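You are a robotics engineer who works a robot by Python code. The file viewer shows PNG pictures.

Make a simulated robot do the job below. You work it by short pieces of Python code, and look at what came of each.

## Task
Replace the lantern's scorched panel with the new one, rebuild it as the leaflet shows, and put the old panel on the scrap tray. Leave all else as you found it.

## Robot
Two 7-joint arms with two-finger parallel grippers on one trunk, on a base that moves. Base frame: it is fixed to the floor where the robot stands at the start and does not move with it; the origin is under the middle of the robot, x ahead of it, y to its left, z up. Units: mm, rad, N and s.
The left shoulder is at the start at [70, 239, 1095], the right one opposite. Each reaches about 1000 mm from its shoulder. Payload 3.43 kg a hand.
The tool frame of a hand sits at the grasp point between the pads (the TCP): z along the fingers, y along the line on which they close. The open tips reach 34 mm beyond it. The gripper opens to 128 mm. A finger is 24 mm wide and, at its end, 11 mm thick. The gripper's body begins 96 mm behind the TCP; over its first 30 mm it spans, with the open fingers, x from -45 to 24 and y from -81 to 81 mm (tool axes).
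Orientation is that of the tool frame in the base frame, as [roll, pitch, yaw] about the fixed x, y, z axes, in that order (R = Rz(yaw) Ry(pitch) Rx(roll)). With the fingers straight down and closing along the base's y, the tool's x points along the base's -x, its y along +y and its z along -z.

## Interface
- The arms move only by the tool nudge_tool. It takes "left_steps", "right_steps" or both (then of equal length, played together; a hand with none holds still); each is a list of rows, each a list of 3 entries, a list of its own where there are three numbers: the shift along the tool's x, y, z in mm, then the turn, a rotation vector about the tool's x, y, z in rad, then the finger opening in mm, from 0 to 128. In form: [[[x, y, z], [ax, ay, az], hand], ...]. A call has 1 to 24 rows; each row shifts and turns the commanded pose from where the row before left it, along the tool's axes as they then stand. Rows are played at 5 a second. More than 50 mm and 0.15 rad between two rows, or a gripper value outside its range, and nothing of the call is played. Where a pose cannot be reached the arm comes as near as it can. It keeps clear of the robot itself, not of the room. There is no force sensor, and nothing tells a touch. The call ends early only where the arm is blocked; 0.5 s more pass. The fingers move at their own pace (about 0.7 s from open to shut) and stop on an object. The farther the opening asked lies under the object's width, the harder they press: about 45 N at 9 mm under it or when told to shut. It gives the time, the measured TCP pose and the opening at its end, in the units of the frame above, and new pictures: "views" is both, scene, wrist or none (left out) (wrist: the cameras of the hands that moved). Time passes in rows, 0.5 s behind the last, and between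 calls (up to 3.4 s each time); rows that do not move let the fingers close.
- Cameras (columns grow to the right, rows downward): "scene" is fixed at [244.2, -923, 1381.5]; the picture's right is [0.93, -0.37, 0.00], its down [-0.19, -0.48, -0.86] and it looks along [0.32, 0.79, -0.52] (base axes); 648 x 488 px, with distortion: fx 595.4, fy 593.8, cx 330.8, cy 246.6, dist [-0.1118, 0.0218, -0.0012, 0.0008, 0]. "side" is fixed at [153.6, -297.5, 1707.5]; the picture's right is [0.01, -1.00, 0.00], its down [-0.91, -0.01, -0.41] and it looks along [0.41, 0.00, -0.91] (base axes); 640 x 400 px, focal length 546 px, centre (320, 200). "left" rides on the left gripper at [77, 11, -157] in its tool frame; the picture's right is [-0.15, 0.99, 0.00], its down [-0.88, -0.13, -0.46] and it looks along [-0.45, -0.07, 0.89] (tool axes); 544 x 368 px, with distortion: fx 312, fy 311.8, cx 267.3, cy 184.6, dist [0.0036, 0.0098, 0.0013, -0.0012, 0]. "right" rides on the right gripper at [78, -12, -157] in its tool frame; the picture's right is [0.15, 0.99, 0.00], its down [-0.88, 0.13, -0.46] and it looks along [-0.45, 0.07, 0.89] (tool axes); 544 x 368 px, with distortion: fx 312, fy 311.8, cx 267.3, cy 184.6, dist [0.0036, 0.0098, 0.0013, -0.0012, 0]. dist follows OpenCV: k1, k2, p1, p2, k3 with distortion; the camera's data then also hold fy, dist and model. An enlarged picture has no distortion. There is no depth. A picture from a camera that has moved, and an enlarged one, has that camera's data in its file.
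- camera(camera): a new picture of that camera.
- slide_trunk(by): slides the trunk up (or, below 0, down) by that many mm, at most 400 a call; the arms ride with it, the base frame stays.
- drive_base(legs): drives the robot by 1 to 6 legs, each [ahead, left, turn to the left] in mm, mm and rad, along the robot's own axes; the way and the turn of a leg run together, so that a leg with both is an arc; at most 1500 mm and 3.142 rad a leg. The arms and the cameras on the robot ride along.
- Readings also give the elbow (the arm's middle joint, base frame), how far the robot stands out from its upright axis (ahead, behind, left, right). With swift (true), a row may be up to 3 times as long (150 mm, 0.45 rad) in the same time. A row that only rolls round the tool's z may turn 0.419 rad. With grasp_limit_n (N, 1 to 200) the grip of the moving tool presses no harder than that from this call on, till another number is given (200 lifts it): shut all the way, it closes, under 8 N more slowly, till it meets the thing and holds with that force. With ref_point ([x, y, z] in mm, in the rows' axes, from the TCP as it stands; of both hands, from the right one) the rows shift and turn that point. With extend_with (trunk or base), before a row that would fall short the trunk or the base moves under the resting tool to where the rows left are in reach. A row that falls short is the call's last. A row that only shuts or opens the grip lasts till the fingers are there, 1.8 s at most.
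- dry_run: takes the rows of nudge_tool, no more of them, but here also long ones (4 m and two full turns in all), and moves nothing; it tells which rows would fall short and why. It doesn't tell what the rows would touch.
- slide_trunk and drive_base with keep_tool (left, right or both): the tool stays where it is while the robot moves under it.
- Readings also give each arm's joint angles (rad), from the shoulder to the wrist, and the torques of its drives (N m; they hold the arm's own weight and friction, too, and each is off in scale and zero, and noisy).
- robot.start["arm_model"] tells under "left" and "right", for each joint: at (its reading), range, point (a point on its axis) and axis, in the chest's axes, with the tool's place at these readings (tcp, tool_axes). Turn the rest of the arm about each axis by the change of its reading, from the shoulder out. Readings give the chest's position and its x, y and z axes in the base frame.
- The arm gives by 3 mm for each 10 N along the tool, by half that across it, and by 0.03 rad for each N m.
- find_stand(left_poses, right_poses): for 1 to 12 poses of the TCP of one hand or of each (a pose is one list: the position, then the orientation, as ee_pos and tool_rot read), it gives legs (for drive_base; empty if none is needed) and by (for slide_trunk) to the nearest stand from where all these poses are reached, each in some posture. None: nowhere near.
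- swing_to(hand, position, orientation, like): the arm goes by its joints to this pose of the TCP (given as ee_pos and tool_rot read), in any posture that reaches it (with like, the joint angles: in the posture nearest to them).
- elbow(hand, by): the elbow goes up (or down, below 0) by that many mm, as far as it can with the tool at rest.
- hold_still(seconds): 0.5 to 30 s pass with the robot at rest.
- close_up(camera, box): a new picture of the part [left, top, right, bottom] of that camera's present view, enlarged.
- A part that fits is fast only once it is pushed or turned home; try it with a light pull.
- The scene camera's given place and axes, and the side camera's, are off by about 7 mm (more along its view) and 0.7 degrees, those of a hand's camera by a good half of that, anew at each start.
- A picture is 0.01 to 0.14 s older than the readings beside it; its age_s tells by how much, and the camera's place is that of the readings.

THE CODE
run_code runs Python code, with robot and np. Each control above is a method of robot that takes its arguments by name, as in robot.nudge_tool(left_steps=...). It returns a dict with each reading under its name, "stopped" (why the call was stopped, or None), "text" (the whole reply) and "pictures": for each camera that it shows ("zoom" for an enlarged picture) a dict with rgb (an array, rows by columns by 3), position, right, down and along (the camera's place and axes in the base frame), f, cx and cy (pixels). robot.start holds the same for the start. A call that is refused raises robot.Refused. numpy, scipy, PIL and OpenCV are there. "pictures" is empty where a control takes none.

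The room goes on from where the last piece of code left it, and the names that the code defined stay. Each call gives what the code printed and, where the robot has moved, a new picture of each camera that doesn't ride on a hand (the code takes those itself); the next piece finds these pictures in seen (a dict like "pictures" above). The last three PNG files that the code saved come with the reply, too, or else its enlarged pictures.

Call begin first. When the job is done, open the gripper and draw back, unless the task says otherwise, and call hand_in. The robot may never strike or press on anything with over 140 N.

Request:
begin()

```text
The code runs in /workdir/runs/start0.
clock: 0.0
left_ee_pos: [519.5, -66.8, 1141.6]
left_tool_rot: [3.14, 0.0, -3.14]
left_gripper_width: 128.0
left_joint angles: [2.004, 0.108, -1.37, 1.494, -1.148, 1.829, -1.656]
left_joint torques: [24.44, 2.28, 8.1, -1.66, 0.2, -0.16, -0.05]
left_elbow: [455.0, 252.0, 1280.3]
right_ee_pos: [331.8, -503.2, 1118.4]
right_tool_rot: [-3.141, -0.002, 3.141]
right_gripper_width: 127.8
right_joint angles: [0.342, 1.824, 0.265, 2.079, -1.028, 1.955, -2.536]
right_joint torques: [6.21, 20.0, 6.57, -3.7, 0.03, -0.15, 0.08]
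right_elbow: [60.5, -648.9, 1217.1]
trunk travel left (down, up): [-575.0, 365.0]
robot x, y, heading: [3.2, -1.9, 0.002]
stands out: [569.0, 299.0, 321.0, 736.0]
chest position: [4.6, -2.5, 1094.3]
chest axes: [[1.0, 0.0, -0.003], [0.0, 1.0, 0.0022], [0.003, -0.0022, 1.0]]
at 0 s; pictures: scene, side
```

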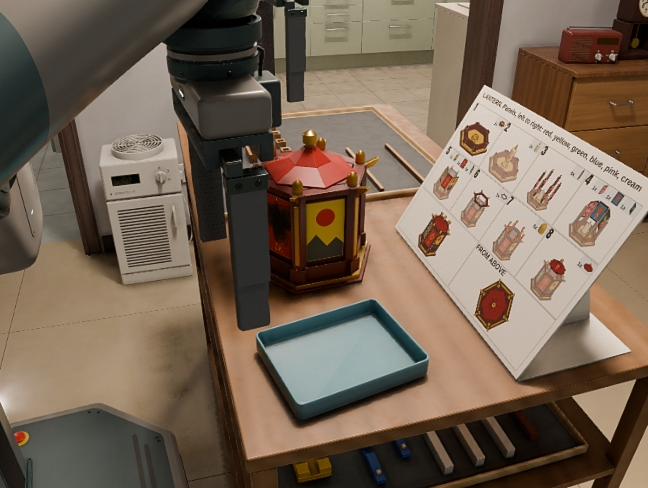

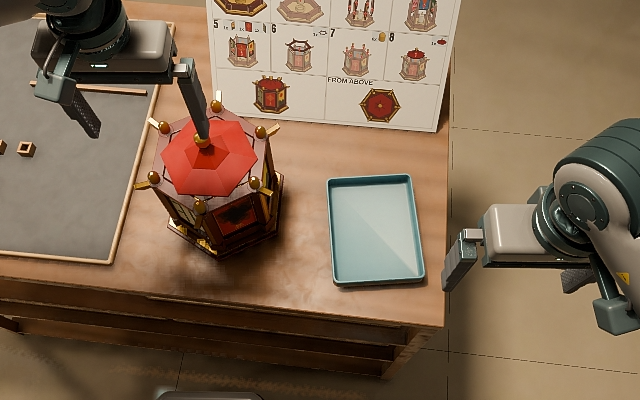

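```python
print(robot.start.keys())
print(robot.start['arm_model'])
from PIL import Image
def save(p,name):
    Image.fromarray(p['rgb']).save(name)
r=robot.close_up(camera='scene',box=[390,75,648,390]); save(r['pictures']['zoom'],'a.png'); print(r['pictures']['zoom']['rgb'].shape)
r=robot.close_up(camera='side',box=[200,0,470,140]); save(r['pictures']['zoom'],'b.png')
r=robot.close_up(camera='side',box=[110,80,310,280]); save(r['pictures']['zoom'],'c.png')
print(r['text'])
```

```text
dict_keys(['stopped', 'text', 'clock', 'left_ee_pos', 'left_tool_rot', 'left_gripper_width', 'left_joint angles', 'left_joint torques', 'left_elbow', 'right_ee_pos', 'right_tool_rot', 'right_gripper_width', 'right_joint angles', 'right_joint torques', 'right_elbow', 'trunk travel left (down, up)', 'robot x, y, heading', 'stands out', 'chest position', 'chest axes', 'pictures', 'arm_model'])
{'left': {'at': [2.00311, 0.10856, -1.37078, 1.4933, -1.14895, 1.82858, -1.65614], 'range': [[-1.15192, 2.96706], [-0.40143, 2.56563], [-2.56563, 2.56563], [0.03491, 2.51327], [-2.86234, 2.86234], [-2.00713, 2.00713], [-3.00197, 3.00197]], 'point': [[66.8, 165.6, 0.2], [66.8, 241.8, 0.0], [182.6, 255.8, 53.9], [453.3, 256.8, 186.9], [491.5, 159.2, 227.8], [510.3, -61.1, 287.1], [510.6, -61.3, 232.1]], 'axis': [[0.0, -1.0, 0.0022], [-0.4216, 0.002, 0.9068], [-0.9014, -0.1093, -0.4189], [0.4327, -0.1995, -0.8792], [-0.0823, 0.9624, -0.2589], [0.9962, 0.0865, 0.005], [-0.0053, 0.0036, 1.0]], 'slides': [False, False, False, False, False, False, False], 'tcp': [511.6, -62.0, 51.1], 'tool_axes': [[-1.0, -0.0012, -0.0053], [-0.0012, 1.0, -0.0036], [0.0053, -0.0036, -1.0]]}, 'right': {'at': [0.34139, 1.82422, 0.26494, 2.07904, -1.02887, 1.95547, -2.53544], 'range': [[-1.15192, 2.96706], [-0.40143, 2.56563], [-2.56563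, 2.56563], [0.03491, 2.51327], [-2.86234, 2.86234], [-2.00713, 2.00713], [-3.00197, 3.00197]], 'point': [[66.8, -160.9, 0.9], [66.8, -237.1, 1.1], [55.9, -361.4, 31.7], [57.4, -649.4, 121.5], [149.9, -618.9, 177.8], [323.8, -497.8, 264.2], [324.1, -498.0, 209.2]], 'axis': [[0.0, -1.0, 0.0022], [-0.9413, -0.0007, -0.3376], [-0.0846, -0.9676, 0.238], [-0.5619, 0.2436, 0.7905], [0.76, 0.5292, 0.3772], [-0.5695, 0.8219, -0.0057], [0.0049, -0.0035, -1.0]], 'slides': [False, False, False, False, False, False, False], 'tcp': [325.0, -498.6, 28.2], 'tool_axes': [[-1.0, 0.0001, -0.0049], [0.0001, 1.0, -0.0035], [0.0049, -0.0035, -1.0]]}}
(488, 648, 3)
2.00 times; it has an f, cx and cy of its own
at 0 s; pictures: a.png, b.png, c.png
```

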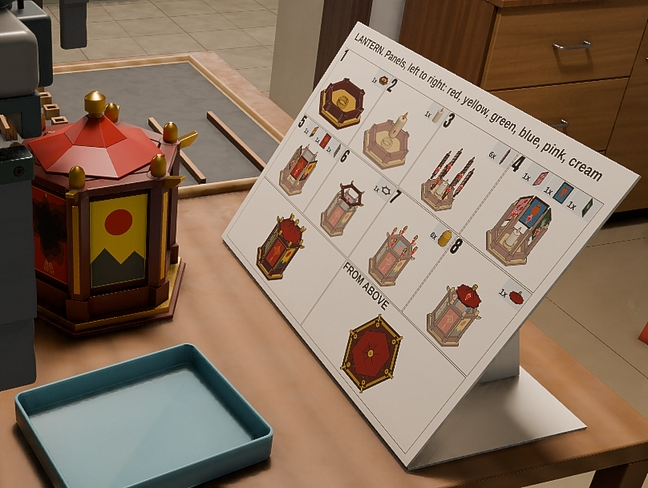

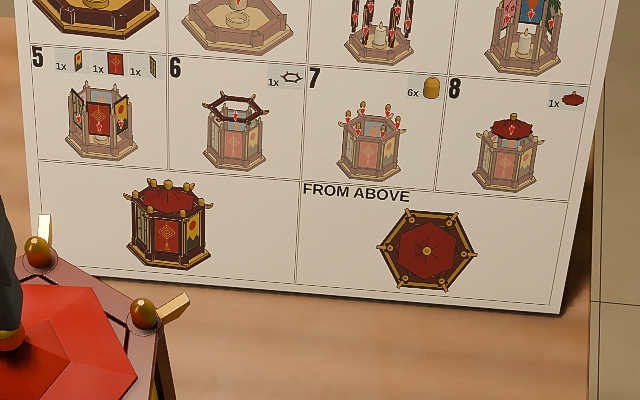

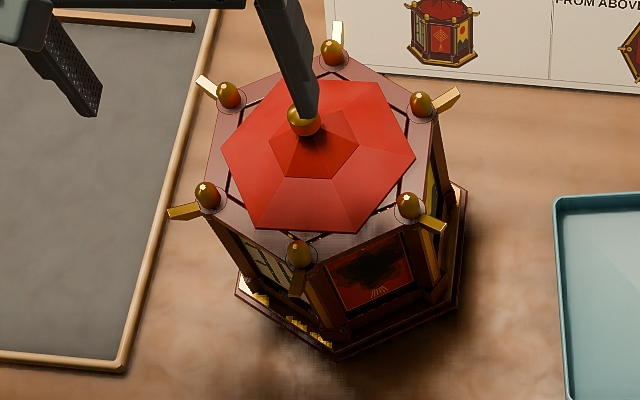

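```python
r=robot.camera(camera='left'); save(r['pictures']['left'],'a.png'); print({k:v for k,v in r['pictures']['left'].items() if k!='rgb'})
r=robot.camera(camera='right'); save(r['pictures']['right'],'b.png')
r=robot.close_up(camera='side',box=[0,20,200,280]); save(r['pictures']['zoom'],'c.png')
print(r['text'])
for k,p in robot.start['pictures'].items(): print({k:v for k,v in p.items() if k!='rgb'})
```

```text
{'position': array([ 443. ,  -54.4, 1298.5]), 'right': array([0.1459, 0.9893, 0.0011]), 'down': array([ 0.8814, -0.1305,  0.4541]), 'along': array([ 0.4494, -0.0652, -0.8909]), 'f': 312.0, 'cx': 267.3, 'cy': 184.6, 'fy': 311.8, 'dist': array([ 0.0036,  0.0098,  0.0013, -0.0012,  0.    ]), 'model': 'radial', 'age_s': 0.116}
1.54 times; it has an f, cx and cy of its own
{'position': array([ 244.2, -923. , 1381.5]), 'right': array([ 0.928 , -0.3725,  0.    ]), 'down': array([-0.1928, -0.4802, -0.8557]), 'along': array([ 0.3188,  0.7941, -0.5174]), 'f': 595.4, 'cx': 330.8, 'cy': 246.6, 'fy': 593.8, 'dist': array([-0.1118,  0.0218, -0.0012,  0.0008,  0.    ]), 'model': 'radial', 'age_s': 0.127}
{'position': array([ 254.9, -515.1, 1275.6]), 'right': array([-0.147 ,  0.9891,  0.0018]), 'down': array([0.8807, 0.1302, 0.4554]), 'along': array([ 0.4502,  0.0684, -0.8903]), 'f': 312.0, 'cx': 267.3, 'cy': 184.6, 'fy': 311.8, 'dist': array([ 0.0036,  0.0098,  0.0013, -0.0012,  0.    ]), 'model': 'radial', 'age_s': 0.113}
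{'position': array([ 443. ,  -54.4, 1298.5]), 'right': array([0.1459, 0.9893, 0.0011]), 'down': array([ 0.8814, -0.1305,  0.4541]), 'along': array([ 0.4494, -0.0652, -0.8909]), 'f': 312.0, 'cx': 267.3, 'cy': 184.6, 'fy': 311.8, 'dist': array([ 0.0036,  0.0098,  0.0013, -0.0012,  0.    ]), 'model': 'radial', 'age_s': 0.116}
{'position': array([ 153.6, -297.5, 1707.5]), 'right': array([ 0.0108, -0.9999,  0.    ]), 'down': array([-0.9126, -0.0099, -0.4087]), 'along': array([ 0.4087,  0.0044, -0.9127]), 'f': 546.1, 'cx': 320.0, 'cy': 200.0, 'age_s': 0.106}
at 0 s; pictures: a.png, b.png, c.png
```

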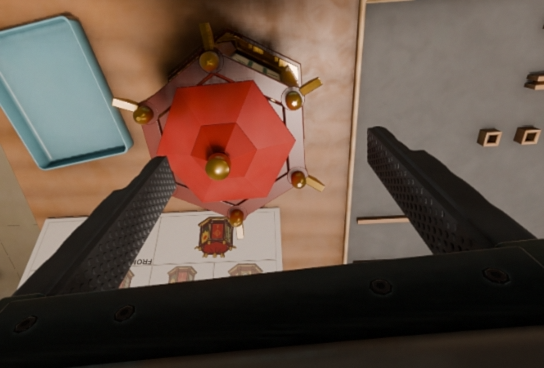

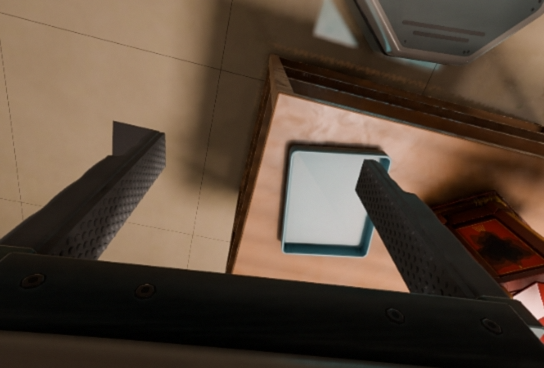

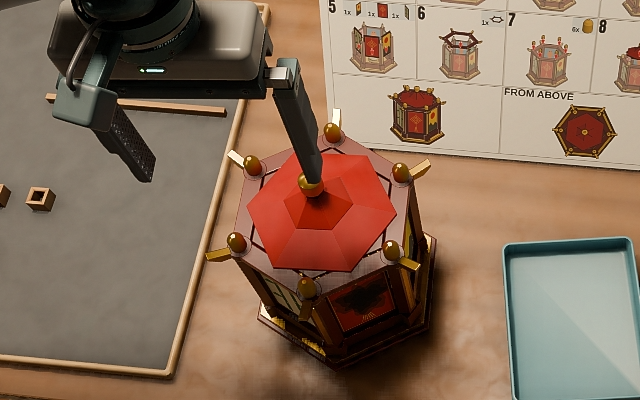

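```python
import cv2, json
from scipy.spatial.transform import Rotation as Rot
np.set_printoptions(precision=3,suppress=True,linewidth=150)
ST={'r':robot.start}
def upd(r):
    if 'left_ee_pos' in r: ST['r']=r
    return r
def pose(h):
    r=ST['r']; return np.array(r[h+'_ee_pos'],float), Rot.from_euler('xyz',r[h+'_tool_rot']).as_matrix()
GR={'left':128,'right':128}
def Rz(a): return Rot.from_euler('z',a).as_matrix()
RD=np.diag([-1.,1,-1])
def down(yaw_deg=0,tilt_deg=0):
    # fingers down; yaw about base z; tilt>0: fingers point forward (along yawed x)
    return Rz(np.radians(yaw_deg))@Rot.from_euler('y',-np.radians(tilt_deg)).as_matrix()@RD
def rows_to(p0,R0,p1,R1,g,step=40,astep=0.12,nmin=1):
    rv=Rot.from_matrix(R0.T@R1).as_rotvec()
    n=max(nmin,int(np.ceil(np.linalg.norm(p1-p0)/step)),int(np.ceil(np.linalg.norm(rv)/astep)))
    rows=[];R=R0.copy()
    for i in range(n):
        d=R.T@((p1-p0)/n)
        rows.append([d.tolist(),(rv/n).tolist(),float(g)])
        R=R@Rot.from_rotvec(rv/n).as_matrix()
    return rows
def play(h,rows,views='none',**kw):
    for i in range(0,len(rows),24):
        r=upd(robot.nudge_tool(**{h+'_steps':rows[i:i+24]},views=views if i+24>=len(rows) else 'none',**kw))
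        if r['stopped']: print('STOPPED',r['stopped']); break
    return r
def move(h,p=None,R=None,g=None,step=40,astep=0.12,views='none',q=False,**kw):
    p0,R0=pose(h)
    p=p0 if p is None else np.array(p,float); R=R0 if R is None else R
    if g is not None: GR[h]=g
    r=play(h,rows_to(p0,R0,p,R,GR[h],step,astep),views,**kw)
    p1,R1=pose(h)
    if not q: print(h,'at',p1,'err',p1-p,'rot err',Rot.from_matrix(R1@R.T).as_rotvec(),'grip',r[h+'_gripper_width'],'t',r['clock'])
    return r
def ray(P,u,v):
    if 'dist' in P:
        K=np.array([[P['f'],0,P['cx']],[0,P.get('fy',P['f']),P['cy']],[0,0,1]])
        x,y=cv2.undistortPoints(np.array([[[u,v]]],float),K,np.array(P['dist'],float))[0,0]
    else: x,y=(u-P['cx'])/P['f'],(v-P['cy'])/P.get('fy',P['f'])
    d=np.array(P['along'])+x*np.array(P['right'])+y*np.array(P['down'])
    return np.array(P['position'],float),d/np.linalg.norm(d)
def onz(P,u,v,z):
    o,d=ray(P,u,v); return o+d*(z-o[2])/d[2]
def tri(*obs):
    A=np.zeros((3,3));b=np.zeros(3);L=[]
    for P,u,v in obs:
        o,d=ray(P,u,v);M=np.eye(3)-np.outer(d,d);A+=M;b+=M@o;L.append((M,o))
    x=np.linalg.solve(A,b)
    return x,[round(float(np.linalg.norm(M@(x-o))),1) for M,o in L]
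def proj(P,X):
    X=np.atleast_2d(np.array(X,float))-np.array(P['position'])
    c=np.stack([X@np.array(P['right']),X@np.array(P['down']),X@np.array(P['along'])],1)
    K=np.array([[P['f'],0,P['cx']],[0,P.get('fy',P['f']),P['cy']],[0,0,1]])
    return cv2.projectPoints(c,np.zeros(3),np.zeros(3),K,np.array(P.get('dist',np.zeros(5)),float))[0][:,0]
PICS={}
def cam(c,name=None,fn=None):
    r=robot.camera(camera=c);P=r['pictures'][c]
    if name: PICS[name]=P
    if fn: save(P,fn)
    return P
def zoom(c,box,name=None,fn=None):
    r=robot.close_up(camera=c,box=[int(round(b)) for b in box]);P=r['pictures']['zoom']
    if name: PICS[name]=P
    if fn: save(P,fn)
    return P
S0=robot.start['pictures']
print(tri((S0['left'],218,165),(S0['side'],204,140),(S0['scene'],310,137)))
print(tri((S0['left'],143,114),(S0['side'],255,183),(S0['scene'],353,179)))
print(tri((S0['right'],278,93),(S0['side'],443,327),(S0['scene'],247,460)))
move('left',[450,200,1230],down(0))
cam('left','L1','a.png')
```

```text
(array([ 537.206, -120.449, 1054.948]), [10.4, 12.8, 6.1])
(array([ 523.001, -197.371, 1001.558]), [25.3, 24.8, 48.5])
(array([ 325.057, -488.467,  845.666]), [7.9, 1.3, 6.6])
left at [ 447.9  202.8 1229.5] err [-2.1  2.8 -0.5] rot err [0.003 0.002 0.002] grip 128.0 t 3.0
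at 3 s; pictures: scene, side, a.png
```

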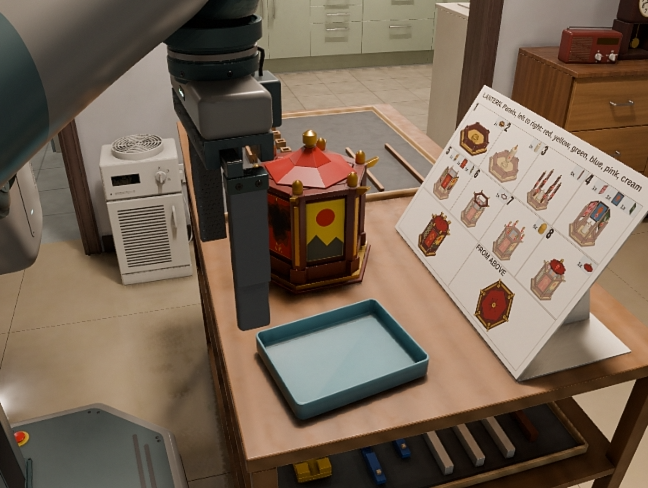

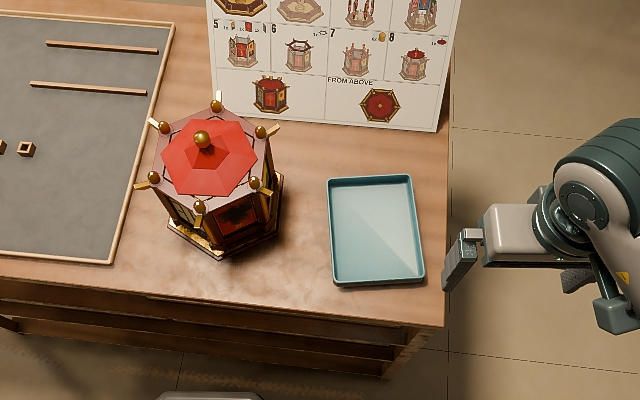

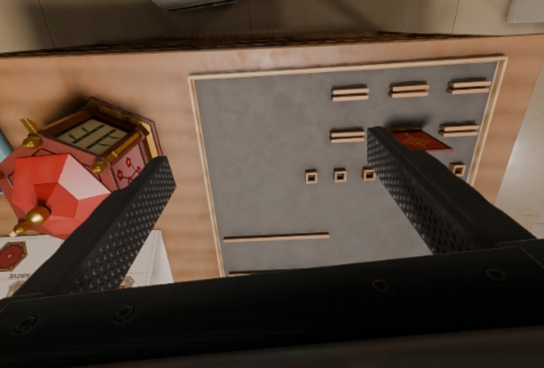

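```python
zoom('left',[280,30,530,210],'L1z','a.png')
move('left',[500,400,1180],down(0))
cam('left','L2','b.png')
zoom('left',[140,30,400,210],'L2z','c.png')
```

```text
left at [ 501.   398.7 1180.7] err [ 1.  -1.3  0.7] rot err [0.003 0.002 0.002] grip 128.0 t 5.6
at 6 s; pictures: scene, side, a.png, b.png, c.png
```

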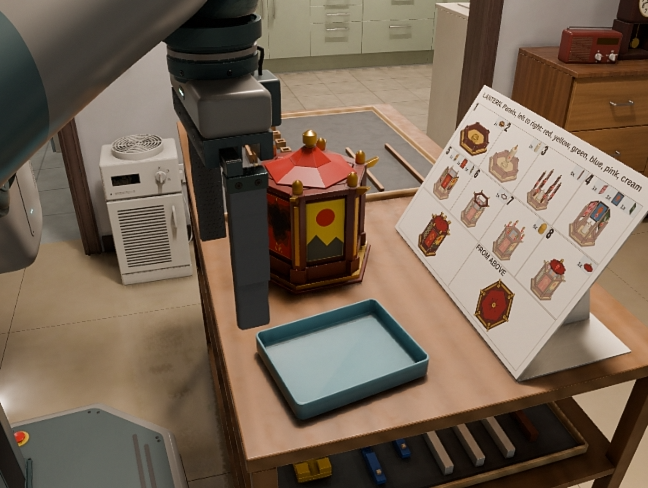

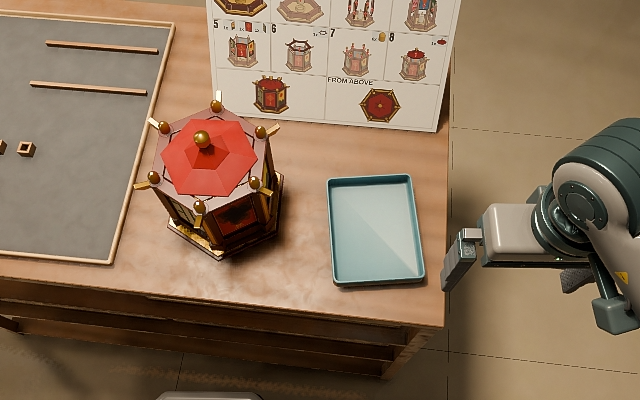

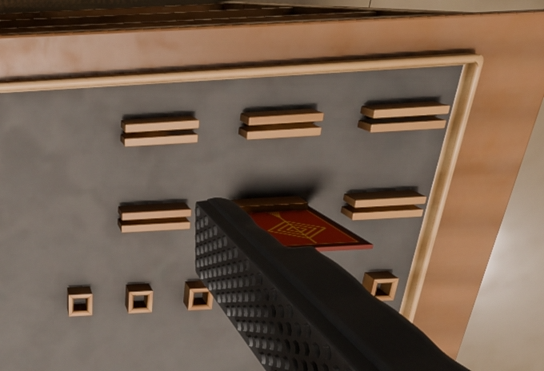

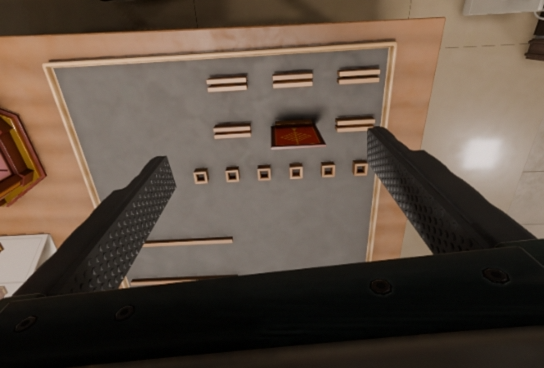

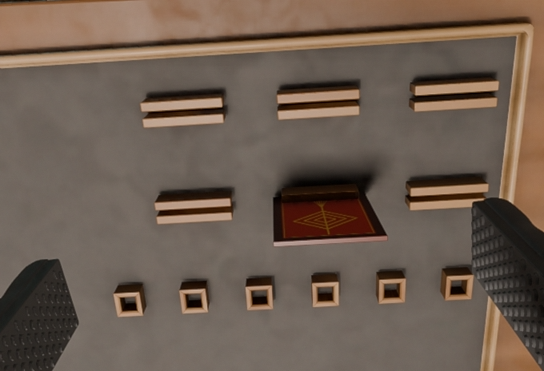

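```python
def mosaic(Ps,fn,cols=2):
    ims=[p['rgb'] if isinstance(p,dict) else p for p in Ps]
    h=max(i.shape[0] for i in ims);w=max(i.shape[1] for i in ims)
    rows=(len(ims)+cols-1)//cols
    M=np.zeros((rows*h,cols*w,3),np.uint8)
    for k,i in enumerate(ims): M[k//cols*h:k//cols*h+i.shape[0],k%cols*w:k%cols*w+i.shape[1]]=i
    Image.fromarray(M).save(fn)
mosaic([zoom('side',b) for b in ([210,10,316,76],[270,10,376,76],[330,20,436,86],[370,20,476,86])],'a.png')
mosaic([zoom('side',b) for b in ([220,62,326,128],[325,68,431,134])]+[zoom('scene',b) for b in ([445,100,553,181],[520,150,648,250])],'b.png')
mosaic([zoom('scene',b) for b in ([250,120,390,215],[255,190,385,300])]+[zoom('side',b) for b in ([130,90,290,190],[135,165,295,265])],'c.png')
```

```text
at 6 s; pictures: a.png, b.png, c.png
```

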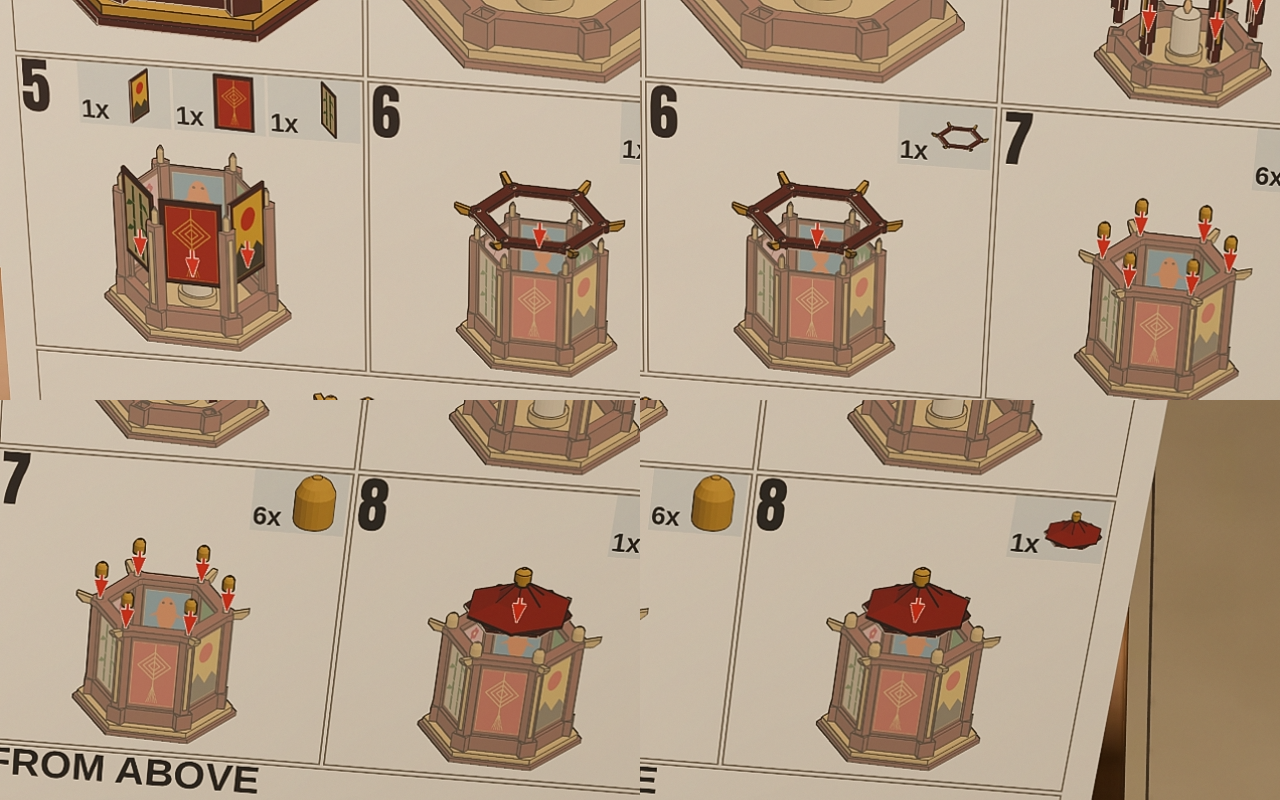

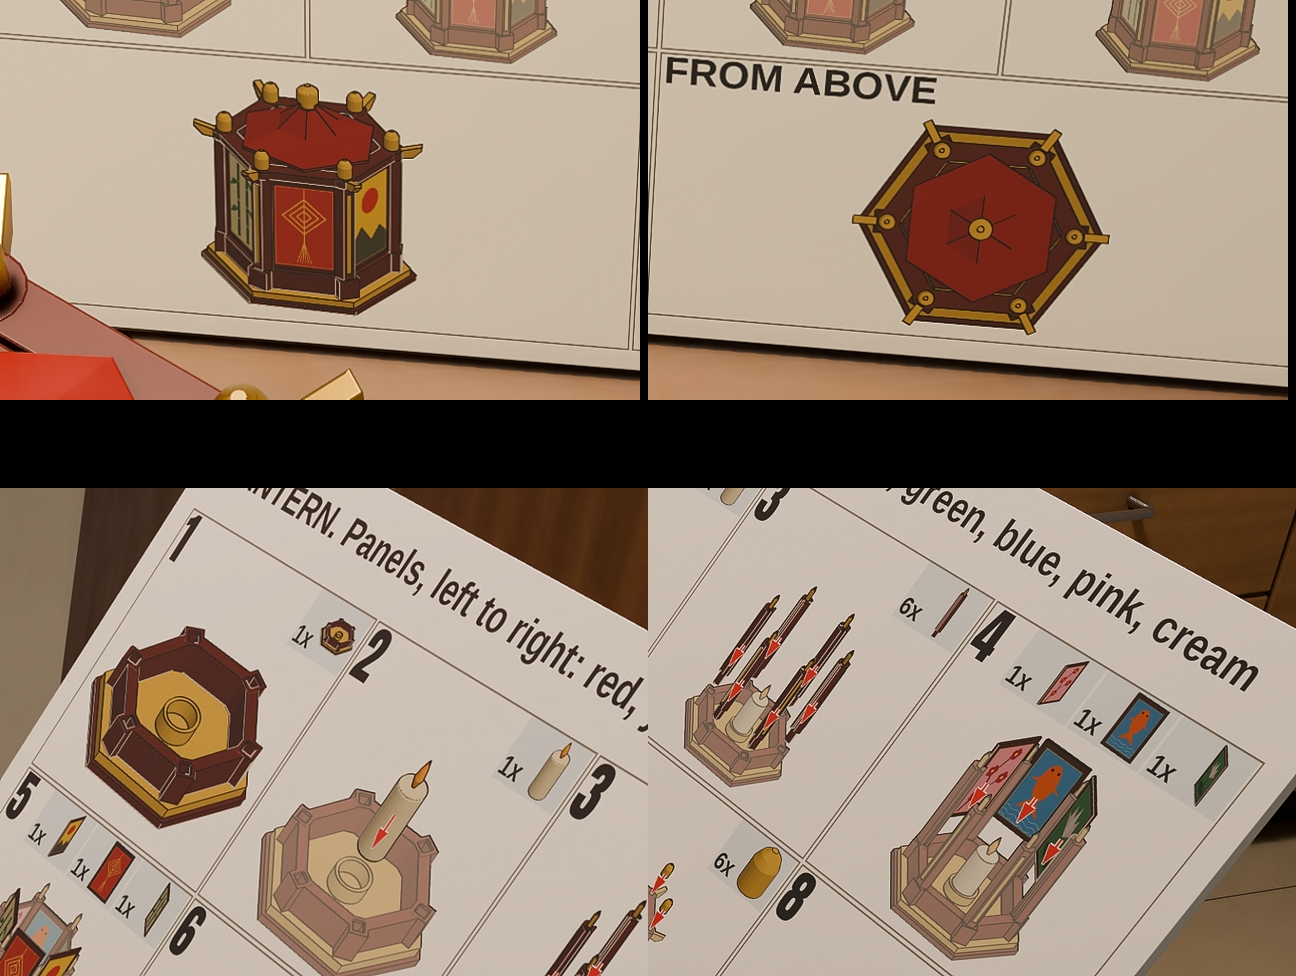

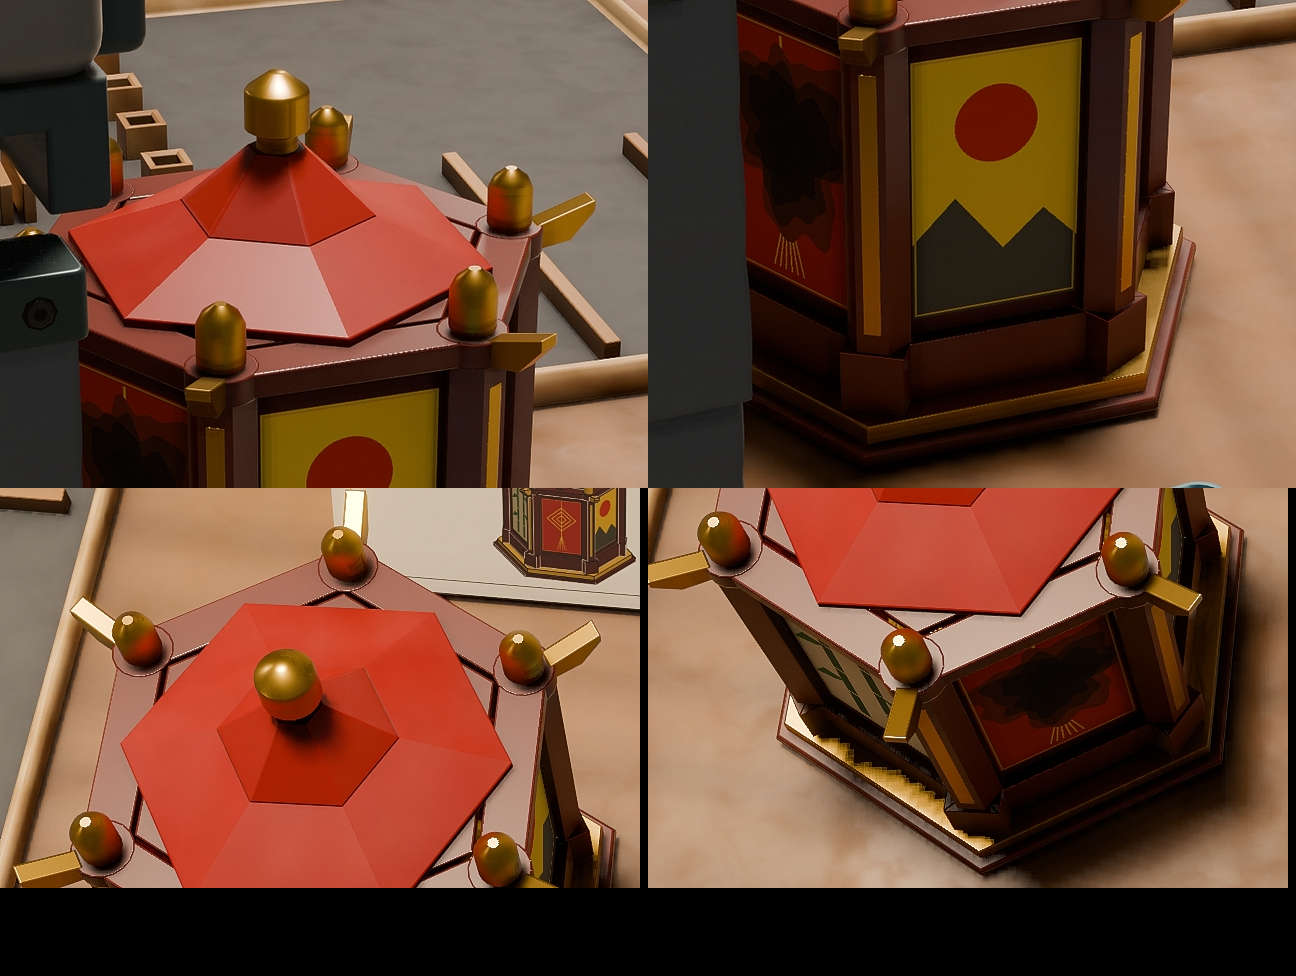

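```python
print(ST['r']['text'])
L1,L2=PICS['L1z'],PICS['L2z']
print(tri((L1,79,302),(L2,129,304)),tri((L1,139,299),(L2,194,300)),tri((L1,381,285),(L2,458,288)))
print('panel corner',tri((L1,373,245),(L2,386,238)))
print('mat corner',tri((L1,481,58),(L2,532,22)))
```

```text
clock: 5.6
left_ee_pos: [501.0, 398.7, 1180.7]
left_tool_rot: [3.139, -0.002, -3.14]
left_gripper_width: 128.0
left_joint angles: [2.449, 0.993, -1.908, 1.696, -1.052, 1.918, -2.426]
left_joint torques: [16.59, -12.99, 7.76, -2.38, 0.29, -0.04, 0.0]
left_elbow: [243.0, 577.8, 1290.6]
right_ee_pos: [332.2, -501.8, 1118.2]
right_tool_rot: [3.14, -0.002, 3.141]
right_gripper_width: 127.8
right_joint angles: [0.34, 1.82, 0.264, 2.075, -1.031, 1.957, -2.538]
right_joint torques: [6.15, 20.41, 6.56, -4.24, -0.03, -0.15, 0.04]
right_elbow: [62.7, -651.7, 1212.5]
left joints allow a turn about the tool's z of: [0.524, -5.585]
trunk travel left (down, up): [-575.0, 365.0]
robot x, y, heading: [3.2, -1.9, 0.002]
stands out: [557.0, 299.0, 662.0, 735.0]
chest position: [1.8, 0.3, 1095.5]
chest axes: [[1.0, 0.0, -0.0023], [0.0, 1.0, 0.0004], [0.0023, -0.0004, 1.0]]
(array([643.531, 259.393, 839.599]), [1.0, 1.0]) (array([647.924, 315.473, 840.413]), [0.7, 0.7]) (array([667.912, 539.21 , 840.621]), [2.0, 2.0])
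panel corner (array([575.272, 466.089, 946.346]), [0.1, 0.1])
mat corner (array([472.42 , 591.193, 843.153]), [2.2, 2.2])
at 6 s; pictures: none, as the robot has not moved
```

```python
sc,sd=seen['scene'],seen['side']
print('leaf BR',tri((sc,518,380),(sd,436,132)))
print('leaf BL',tri((sc,396,228),(sd,214,114)))
o,d=ray(sc,485,85); 
BL=tri((sc,396,228),(sd,214,114))[0]; BR=tri((sc,518,380),(sd,436,132))[0]
e=(BR-BL)/np.linalg.norm(BR-BL)
t=((BL-o)@e)/(d@e); print('TL',o+t*d)
for nm,a,b in [('knob',(310,131),(202,138)),('cap near right',(298,182),(255,182)),('cap far right',(353,174),(261,130)),('cap far',(361,153),(216,103))]:
    print(nm,tri((sc,*a),(sd,*b)))
for a,b in [((257,335),(333,285)),((296,406),(425,281)),((428,358),(411,175)),((372,299),(328,179))]:
    print('tray',tri((sc,*a),(sd,*b)))
```

```text
leaf BR (array([ 671.939, -502.196,  851.446]), [2.4, 2.4])
leaf BL (array([704.863, -96.304, 854.417]), [1.8, 1.8])
TL [ 848.461 -109.79  1105.579]
knob (array([ 526.573, -135.786, 1075.247]), [0.7, 0.7])
cap near right (array([ 483.391, -204.247, 1029.806]), [0.1, 0.1])
cap far right (array([ 566.033, -207.93 , 1030.03 ]), [0.5, 0.5])
cap far (array([ 610.654, -138.933, 1030.004]), [1.3, 1.3])
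tray (array([ 382.097, -315.437,  871.352]), [0.1, 0.1])
tray (array([ 388.179, -459.337,  875.242]), [0.9, 0.9])
tray (array([ 569.488, -446.869,  878.939]), [3.0, 3.0])
tray (array([ 559.075, -306.232,  879.091]), [4.1, 4.1])
at 6 s; pictures: none, as the robot has not moved
```

```python
CAL=[]
def shot(h,name,box=None):
    P=zoom(h,box if box is not None else [136,20,408,204])
    P['tp'],P['tR']=pose(h); P['h']=h; PICS[name]=P; return P
tgt=np.array([640,345,850.])
def aim(tgt,R,dist,xoff=25):
    # TCP so that tgt is at tool (xoff,0,dist)
    return tgt-R@np.array([xoff,0,dist])
for i,(yaw,tilt,dist) in enumerate([(0,0,190),(0,20,200),(45,0,190),(90,0,190),(135,0,190),(180,0,190)]):
    R=down(yaw,tilt)
    move('left',aim(tgt,R,dist),R)
    upd(robot.hold_still(seconds=0.5))
    CAL.append(shot('left','c%d'%i))
    print(pose('left')[0])
mosaic(CAL,'a.png',3)
```

```text
left at [ 665.6  343.  1041.4] err [ 0.6 -2.   1.4] rot err [-0.003 -0.001 -0.007] grip 128.0 t 7.3
[ 665.9  343.  1041.5]
left at [ 593.5  346.7 1046.2] err [-1.588  1.7   -0.289] rot err [-0.003 -0.004  0.001] grip 128.0 t 9.0
[ 593.3  347.  1046.5]
left at [ 655.9  360.7 1039.7] err [-1.778 -1.978 -0.3  ] rot err [ 0.003 -0.001  0.002] grip 128.0 t 11.7
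[ 656.2  360.4 1039.5]
left at [ 641.5  370.6 1040.6] err [1.5 0.6 0.6] rot err [ 0.001  0.006 -0.002] grip 128.0 t 14.1
[ 641.4  370.6 1040.6]
left at [ 622.2  361.5 1040.4] err [-0.122 -1.178  0.4  ] rot err [-0.004 -0.006  0.002] grip 128.0 t 16.5
[ 622.2  361.5 1040.3]
left at [ 616.8  344.7 1039.6] err [ 1.8 -0.3 -0.4] rot err [-0.001 -0.001 -0.   ] grip 128.0 t 18.9
[ 616.8  344.6 1039.7]
at 19 s; pictures: scene, side, a.png
```

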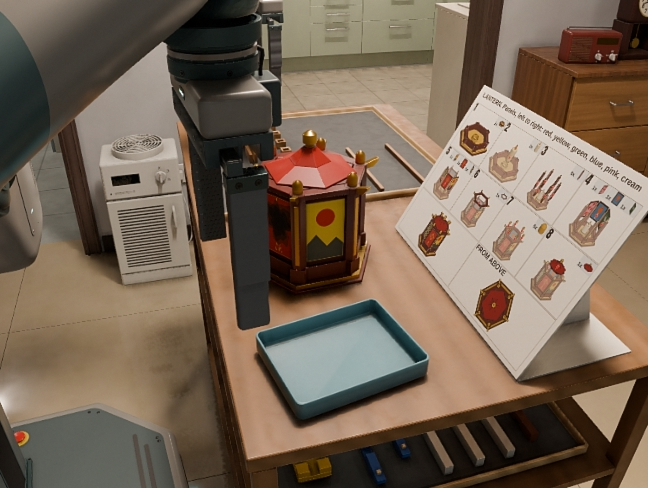

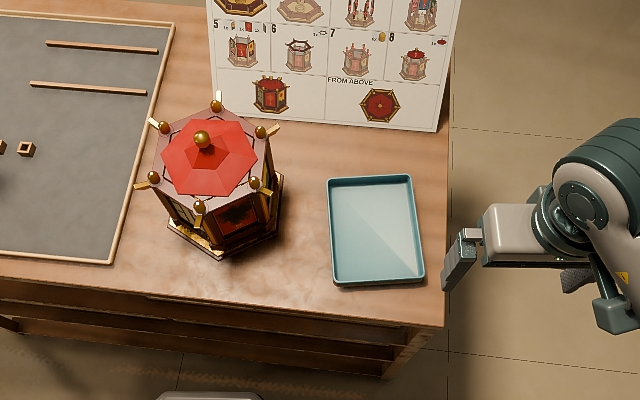

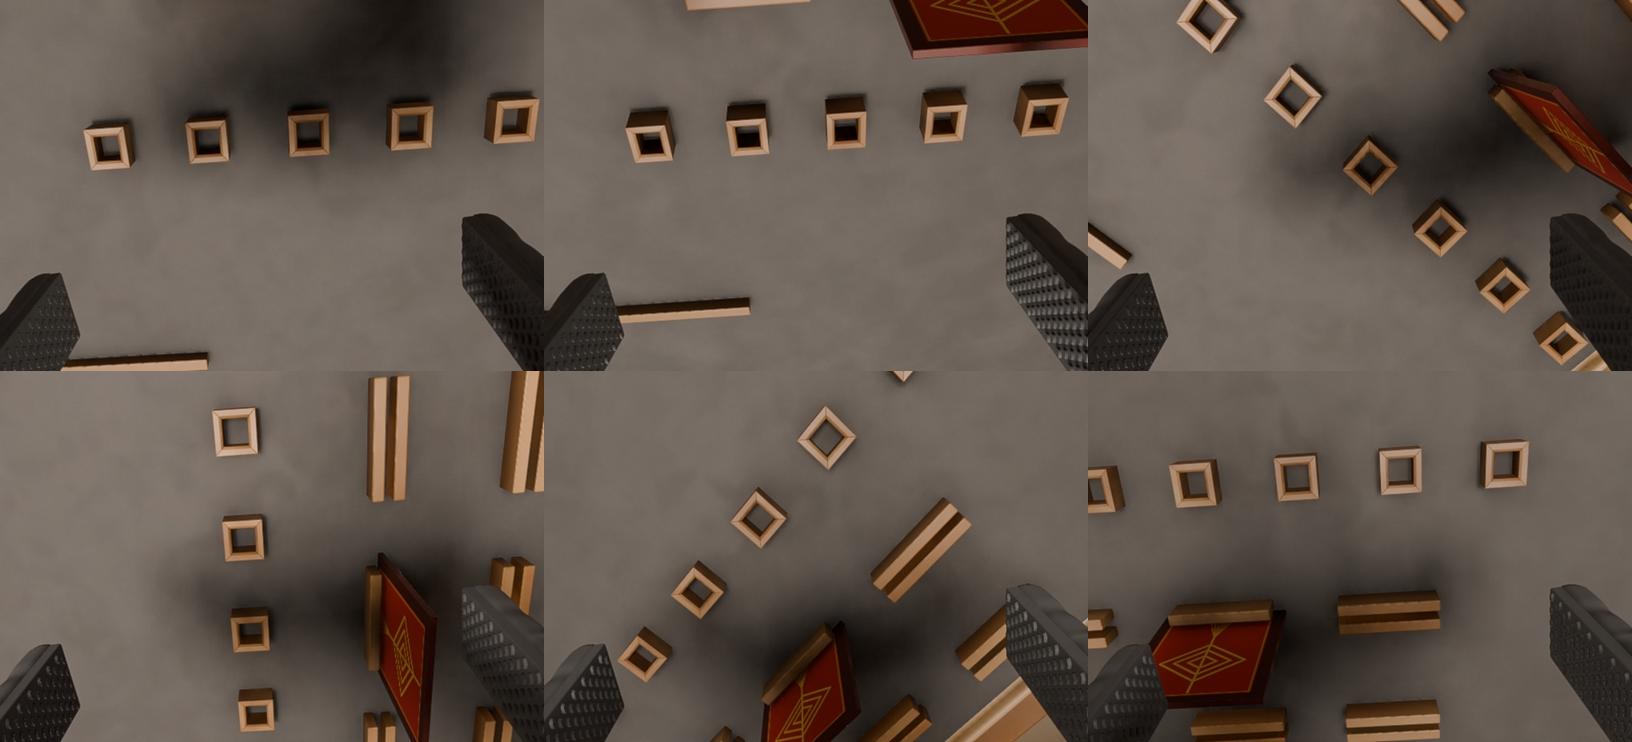

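```python
def Rx(a): return Rot.from_euler('x',a).as_matrix()
for i,(R,dist) in enumerate([(down(180,25),220),(down(90,30),220),(down(90,-25),220),(Rx(0.4)@down(0),230),(Rx(-0.4)@down(0),230),(down(0,-15),200)]):
    move('left',aim(tgt,R,dist),R)
    upd(robot.hold_still(seconds=0.5))
    CAL.append(shot('left','c%d'%(i+6)))
mosaic(CAL[6:],'a.png',3)
P=CAL[0];print({k:v for k,v in P.items() if k!='rgb'})
```

```text
left at [ 703.5  345.6 1057.4] err [-6.818  0.6   -2.553] rot err [-0.001 -0.017  0.005] grip 128.0 t 21.8
left at [ 639.5  258.  1051.8] err [-0.5    1.349 -1.226] rot err [-0.004 -0.001 -0.001] grip 128.0 t 26.3
left at [ 640.8  461.1 1040.3] err [0.8   0.466 1.478] rot err [ 0.    -0.008 -0.005] grip 128.0 t 29.1
left at [ 666.   253.  1061.1] err [ 1.    -2.434 -0.744] rot err [ 0.002  0.008 -0.003] grip 128.0 t 33.1
left at [ 662.8  436.4 1062.5] err [-2.2    1.834  0.656] rot err [ 0.002 -0.003  0.001] grip 128.0 t 35.8
left at [ 716.8  345.3 1037.2] err [0.888 0.3   0.485] rot err [0.001 0.003 0.001] grip 128.0 t 37.6
{'position': array([ 589.1,  355.1, 1198.1]), 'right': array([ 0.151,  0.989, -0.001]), 'down': array([ 0.88 , -0.134,  0.456]), 'along': array([ 0.451, -0.07 , -0.89 ]), 'f': 624.5, 'cx': 262.0, 'cy': 331.0, 'age_s': 0.121, 'tp': array([ 665.9,  343. , 1041.5]), 'tR': array([[-1.   ,  0.007,  0.003],
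       [ 0.007,  1.   , -0.003],
       [-0.003, -0.003, -1.   ]]), 'h': 'left'}
at 38 s; pictures: scene, side, a.png
```

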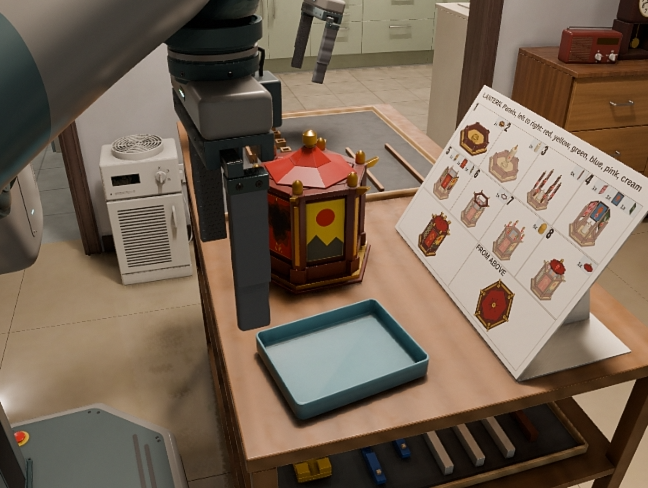

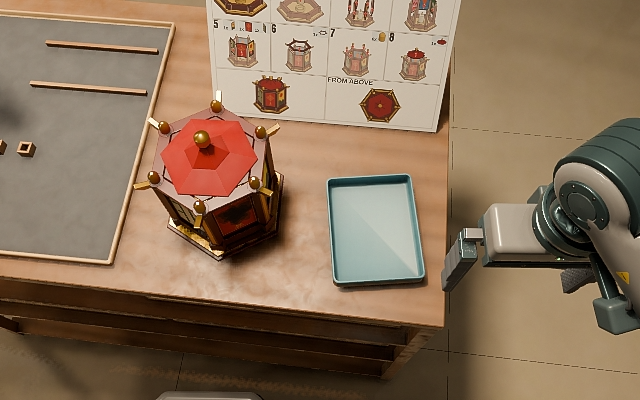

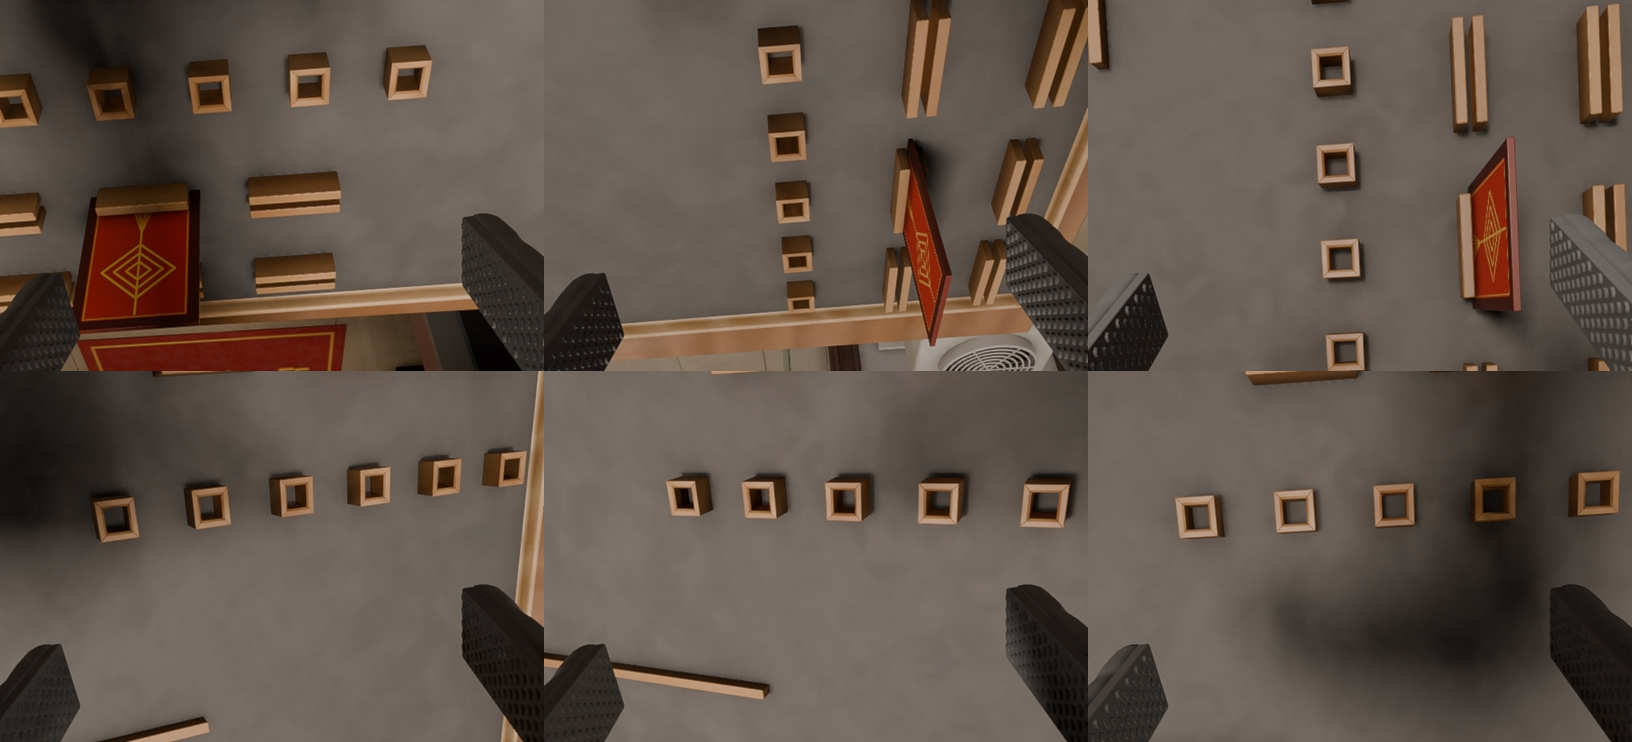

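```python
from scipy.optimize import least_squares
ob={0:{1:(107,148),2:(208,141),3:(309,135),4:(410,128),5:(513,120)},
1:{1:(106,143),2:(204,137),3:(302,131),4:(399,124),5:(496,117)},
2:{1:(119,21),2:(205,97),3:(282,167),4:(352,230),5:(416,288),6:(474,342)},
3:{1:(235,61),2:(243,168),3:(250,262),4:(256,342)},
4:{2:(283,67),3:(215,148),4:(154,220),5:(100,286)},
5:{1:(417,94),2:(313,100),3:(209,107),4:(106,113)},
6:{1:(407,79),2:(309,87),3:(210,94),4:(112,102)},
7:{1:(236,64),2:(243,145),3:(249,208),4:(253,260)},
8:{1:(243,67),2:(248,162),3:(253,258),4:(257,352)},
9:{1:(117,148),2:(210,135),3:(295,124),4:(373,114),5:(444,105),6:(509,96)},
10:{1:(141,126),2:(217,128),3:(301,130),4:(395,132),5:(499,134)},
11:{1:(110,146),2:(207,140),3:(306,135),4:(406,128),5:(509,121)}}
def corr(P,d):
    Q=dict(P); C=np.stack([P['right'],P['down'],P['along']],1)
    U,_,Vt=np.linalg.svd(C);C=U@Vt
    Q['position']=np.array(P['position'])+C@d[:3]
    C2=C@Rot.from_rotvec(d[3:6]).as_matrix()
    Q['right'],Q['down'],Q['along']=C2.T
    return Q
def res(x,full=False):
    d=x[:6];X=x[6:].reshape(-1,3);r=[]
    for i,o in ob.items():
        Q=corr(CAL[i],d)
        e=[proj(Q,X[k-1])[0]-np.array(uv) for k,uv in o.items()]
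        if full: print(i,np.round(np.array(e).ravel(),1))
        r+=list(np.ravel(e))
    return np.r_[r,d[:3]/4,d[3:]/0.007]
x0=np.r_[np.zeros(6),np.ravel([[645+4*k,259+56*k,845] for k in range(6)])]
s=least_squares(res,x0,x_scale=np.r_[1,1,1,.003,.003,.003,np.ones(18)])
print(s.x[:3],s.x[3:6]*1000,'\n',s.x[6:].reshape(-1,3));res(s.x,True)
print(np.sqrt(np.diag(np.linalg.inv(s.jac.T@s.jac)))[:9])
```

```text
[ 19.336  41.01  -33.574] [ 96.126  -4.075 -95.415] 
 [[645.737 264.309 846.035]
 [646.75  321.858 835.1  ]
 [646.837 385.203 827.407]
 [646.869 449.089 823.44 ]
 [641.83  500.908 834.596]
 [631.286 524.595 886.189]]
0 [16.8  5.2  9.1  6.3  7.3  4.9  5.9  4.9 -8.4  0. ]
1 [18.8  9.4 10.9  4.3  9.7 -0.4 10.4 -1.7 -0.  -0.2]
2 [22.7 30.8 12.3 23.4 10.1 20.   8.8 19.1  5.8  9.3  3.8 -5.2]
3 [ -4.4 -69.9  -4.9 -69.5  -3.9 -62.5  -3.  -52.9]
4 [-17.2  39.1 -12.4  33.8  -8.6  30.4   3.1  25.9]
5 [-36.8  28.5 -27.7  25.8 -21.8  24.2 -14.1  23.9]
6 [-32.3  37.8 -24.8  25.8 -20.6  19.2 -15.2  14.1]
7 [ -6.3 -55.7  -3.7 -52.3  -0.4 -40.9   2.9 -30.6]
8 [ -0.4 -44.2  -1.6 -48.9  -1.8 -50.6  -1.3 -51.8]
9 [17.5  8.8  5.8 14.   1.2 16.3 -2.  18.6 -6.5 15.4  1.6  7. ]
10 [13.1 20.1 13.6 16.4 17.6 11.5 19.8  6.7  0.7 -4.4]
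11 [16.8  5.6 11.5 11.   9.8 12.6  7.3 15.1 -9.8  5.8]
[1.358 1.854 3.497 0.003 0.004 0.005 0.497 0.756 0.565]
at 38 s; pictures: none, as the robot has not moved
```

```python
X0=np.array([[643.5+4.4*k,259+56*k,845] for k in range(6)])
ob2={}
for i,o in ob.items():
    pr=proj(CAL[i],X0); ob2[i]={int(np.argmin(np.linalg.norm(pr-np.array(uv),axis=1)))+1:uv for uv in o.values()}
    print(i,list(ob2[i]))
ob=ob2
s=least_squares(res,x0,x_scale=np.r_[1,1,1,.003,.003,.003,np.ones(18)])
print(s.x[:3],s.x[3:6]*1000,'\n',s.x[6:].reshape(-1,3));res(s.x,True)
print(np.sqrt(np.diag(np.linalg.inv(s.jac.T@s.jac)))[:9])
```

```text
0 [1, 2, 3, 4, 5]
1 [1, 2, 3, 4, 5]
2 [1, 2, 3, 4, 5, 6]
3 [2, 3, 4, 5]
4 [2, 3, 4, 5]
5 [1, 2, 3, 4]
6 [1, 2, 3, 4]
7 [2, 3, 4, 5]
8 [2, 3, 4, 5]
9 [1, 2, 3, 4, 5, 6]
10 [1, 2, 3, 4, 5]
11 [1, 2, 3, 4, 5]
[-1.164 -4.313 -1.989] [-15.358   0.449  -0.783] 
 [[643.186 257.989 842.879]
 [647.995 313.566 843.569]
 [652.949 369.137 843.8  ]
 [657.702 424.768 843.799]
 [662.312 480.167 844.439]
 [667.753 538.51  841.617]]
0 [-0.  -1.  -1.4 -0.4 -1.5 -0.8 -0.4 -0.7 -0.3  0.4]
1 [ 0.8 -0.1  0.1 -0.3 -0.3 -0.8  0.5 -0.8  1.3 -0.5]
2 [ 0.2 -1.  -0.4  0.4 -0.4  0.4 -0.4  0.5 -0.5 -0.1  0.7 -0.8]
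3 [ 0.8 -0.3  0.6  0.2  0.6 -1.2  1.  -0.4]
4 [-1.7  1.  -1.6  1.  -1.2  1.7 -1.5  1.3]
5 [ 0.1 -1.9  0.  -0.9  0.5 -1.3  0.9 -0.5]
6 [ 0.   0.9 -0.3  0.8  0.1  1.1 -0.7  0.5]
7 [ 0.7 -1.2  0.4 -1.  -0.1 -0.7  0.5 -1.3]
8 [ 0.4  0.4  0.2  1.2  0.3 -0.3  1.5 -1.7]
9 [-0.1  1.8  0.4  2.4  0.3  2.2 -0.3  1.7 -0.2  1.   0.2  1.1]
10 [-0.1 -0.1 -0.8 -0.1 -0.9  0.3 -1.   0.5 -0.2  1. ]
11 [ 0.4 -1.   0.6 -0.8  0.6 -1.3  1.3 -0.3  0.5  0.3]
[1.17  1.366 3.395 0.003 0.004 0.005 0.555 0.85  0.609]
at 38 s; pictures: none, as the robot has not moved
```

```python
DC={'left':s.x[:6].copy(),'right':np.zeros(6)}
move('left',[700,150,1060],down(0))
FP=[]
def draw(P,pts,col=(0,255,0),r=2,im=None):
    im=P['rgb'].copy() if im is None else im
    for u,v in proj(P,pts):
        if abs(u)<5000 and abs(v)<5000: cv2.circle(im,(int(round(u*16)),int(round(v*16))),r*16,col,1,cv2.LINE_AA,4)
    return im
ims=[]
for g,box in [(128,[110,125,210,193]),(128,[330,105,430,173]),(40,[205,110,340,201]),(10,[222,120,322,188])]:
    r=move('left',g=g,q=True); r=upd(robot.hold_still(seconds=0.6))
    P=shot('left','f',box); P['g']=r['left_gripper_width']; FP.append(P)
    pts=[P['tp']+P['tR']@np.array([sx*12,sy*P['g']/2,34]) for sx in(-1,1) for sy in (-1,1)]
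    im=draw(P,pts,(255,0,0)); im=draw(corr(P,DC['left']),pts,im=im); ims.append(cv2.resize(im,None,fx=1.5,fy=1.5,interpolation=cv2.INTER_CUBIC)); print(P['g'])
mosaic(ims,'a.png')
```

```text
left at [ 699.5  152.2 1060.8] err [-0.5  2.2  0.8] rot err [ 0.003 -0.003  0.001] grip 128.0 t 40.3
128.0
128.0
39.7
9.5
at 45 s; pictures: scene, side, a.png
```

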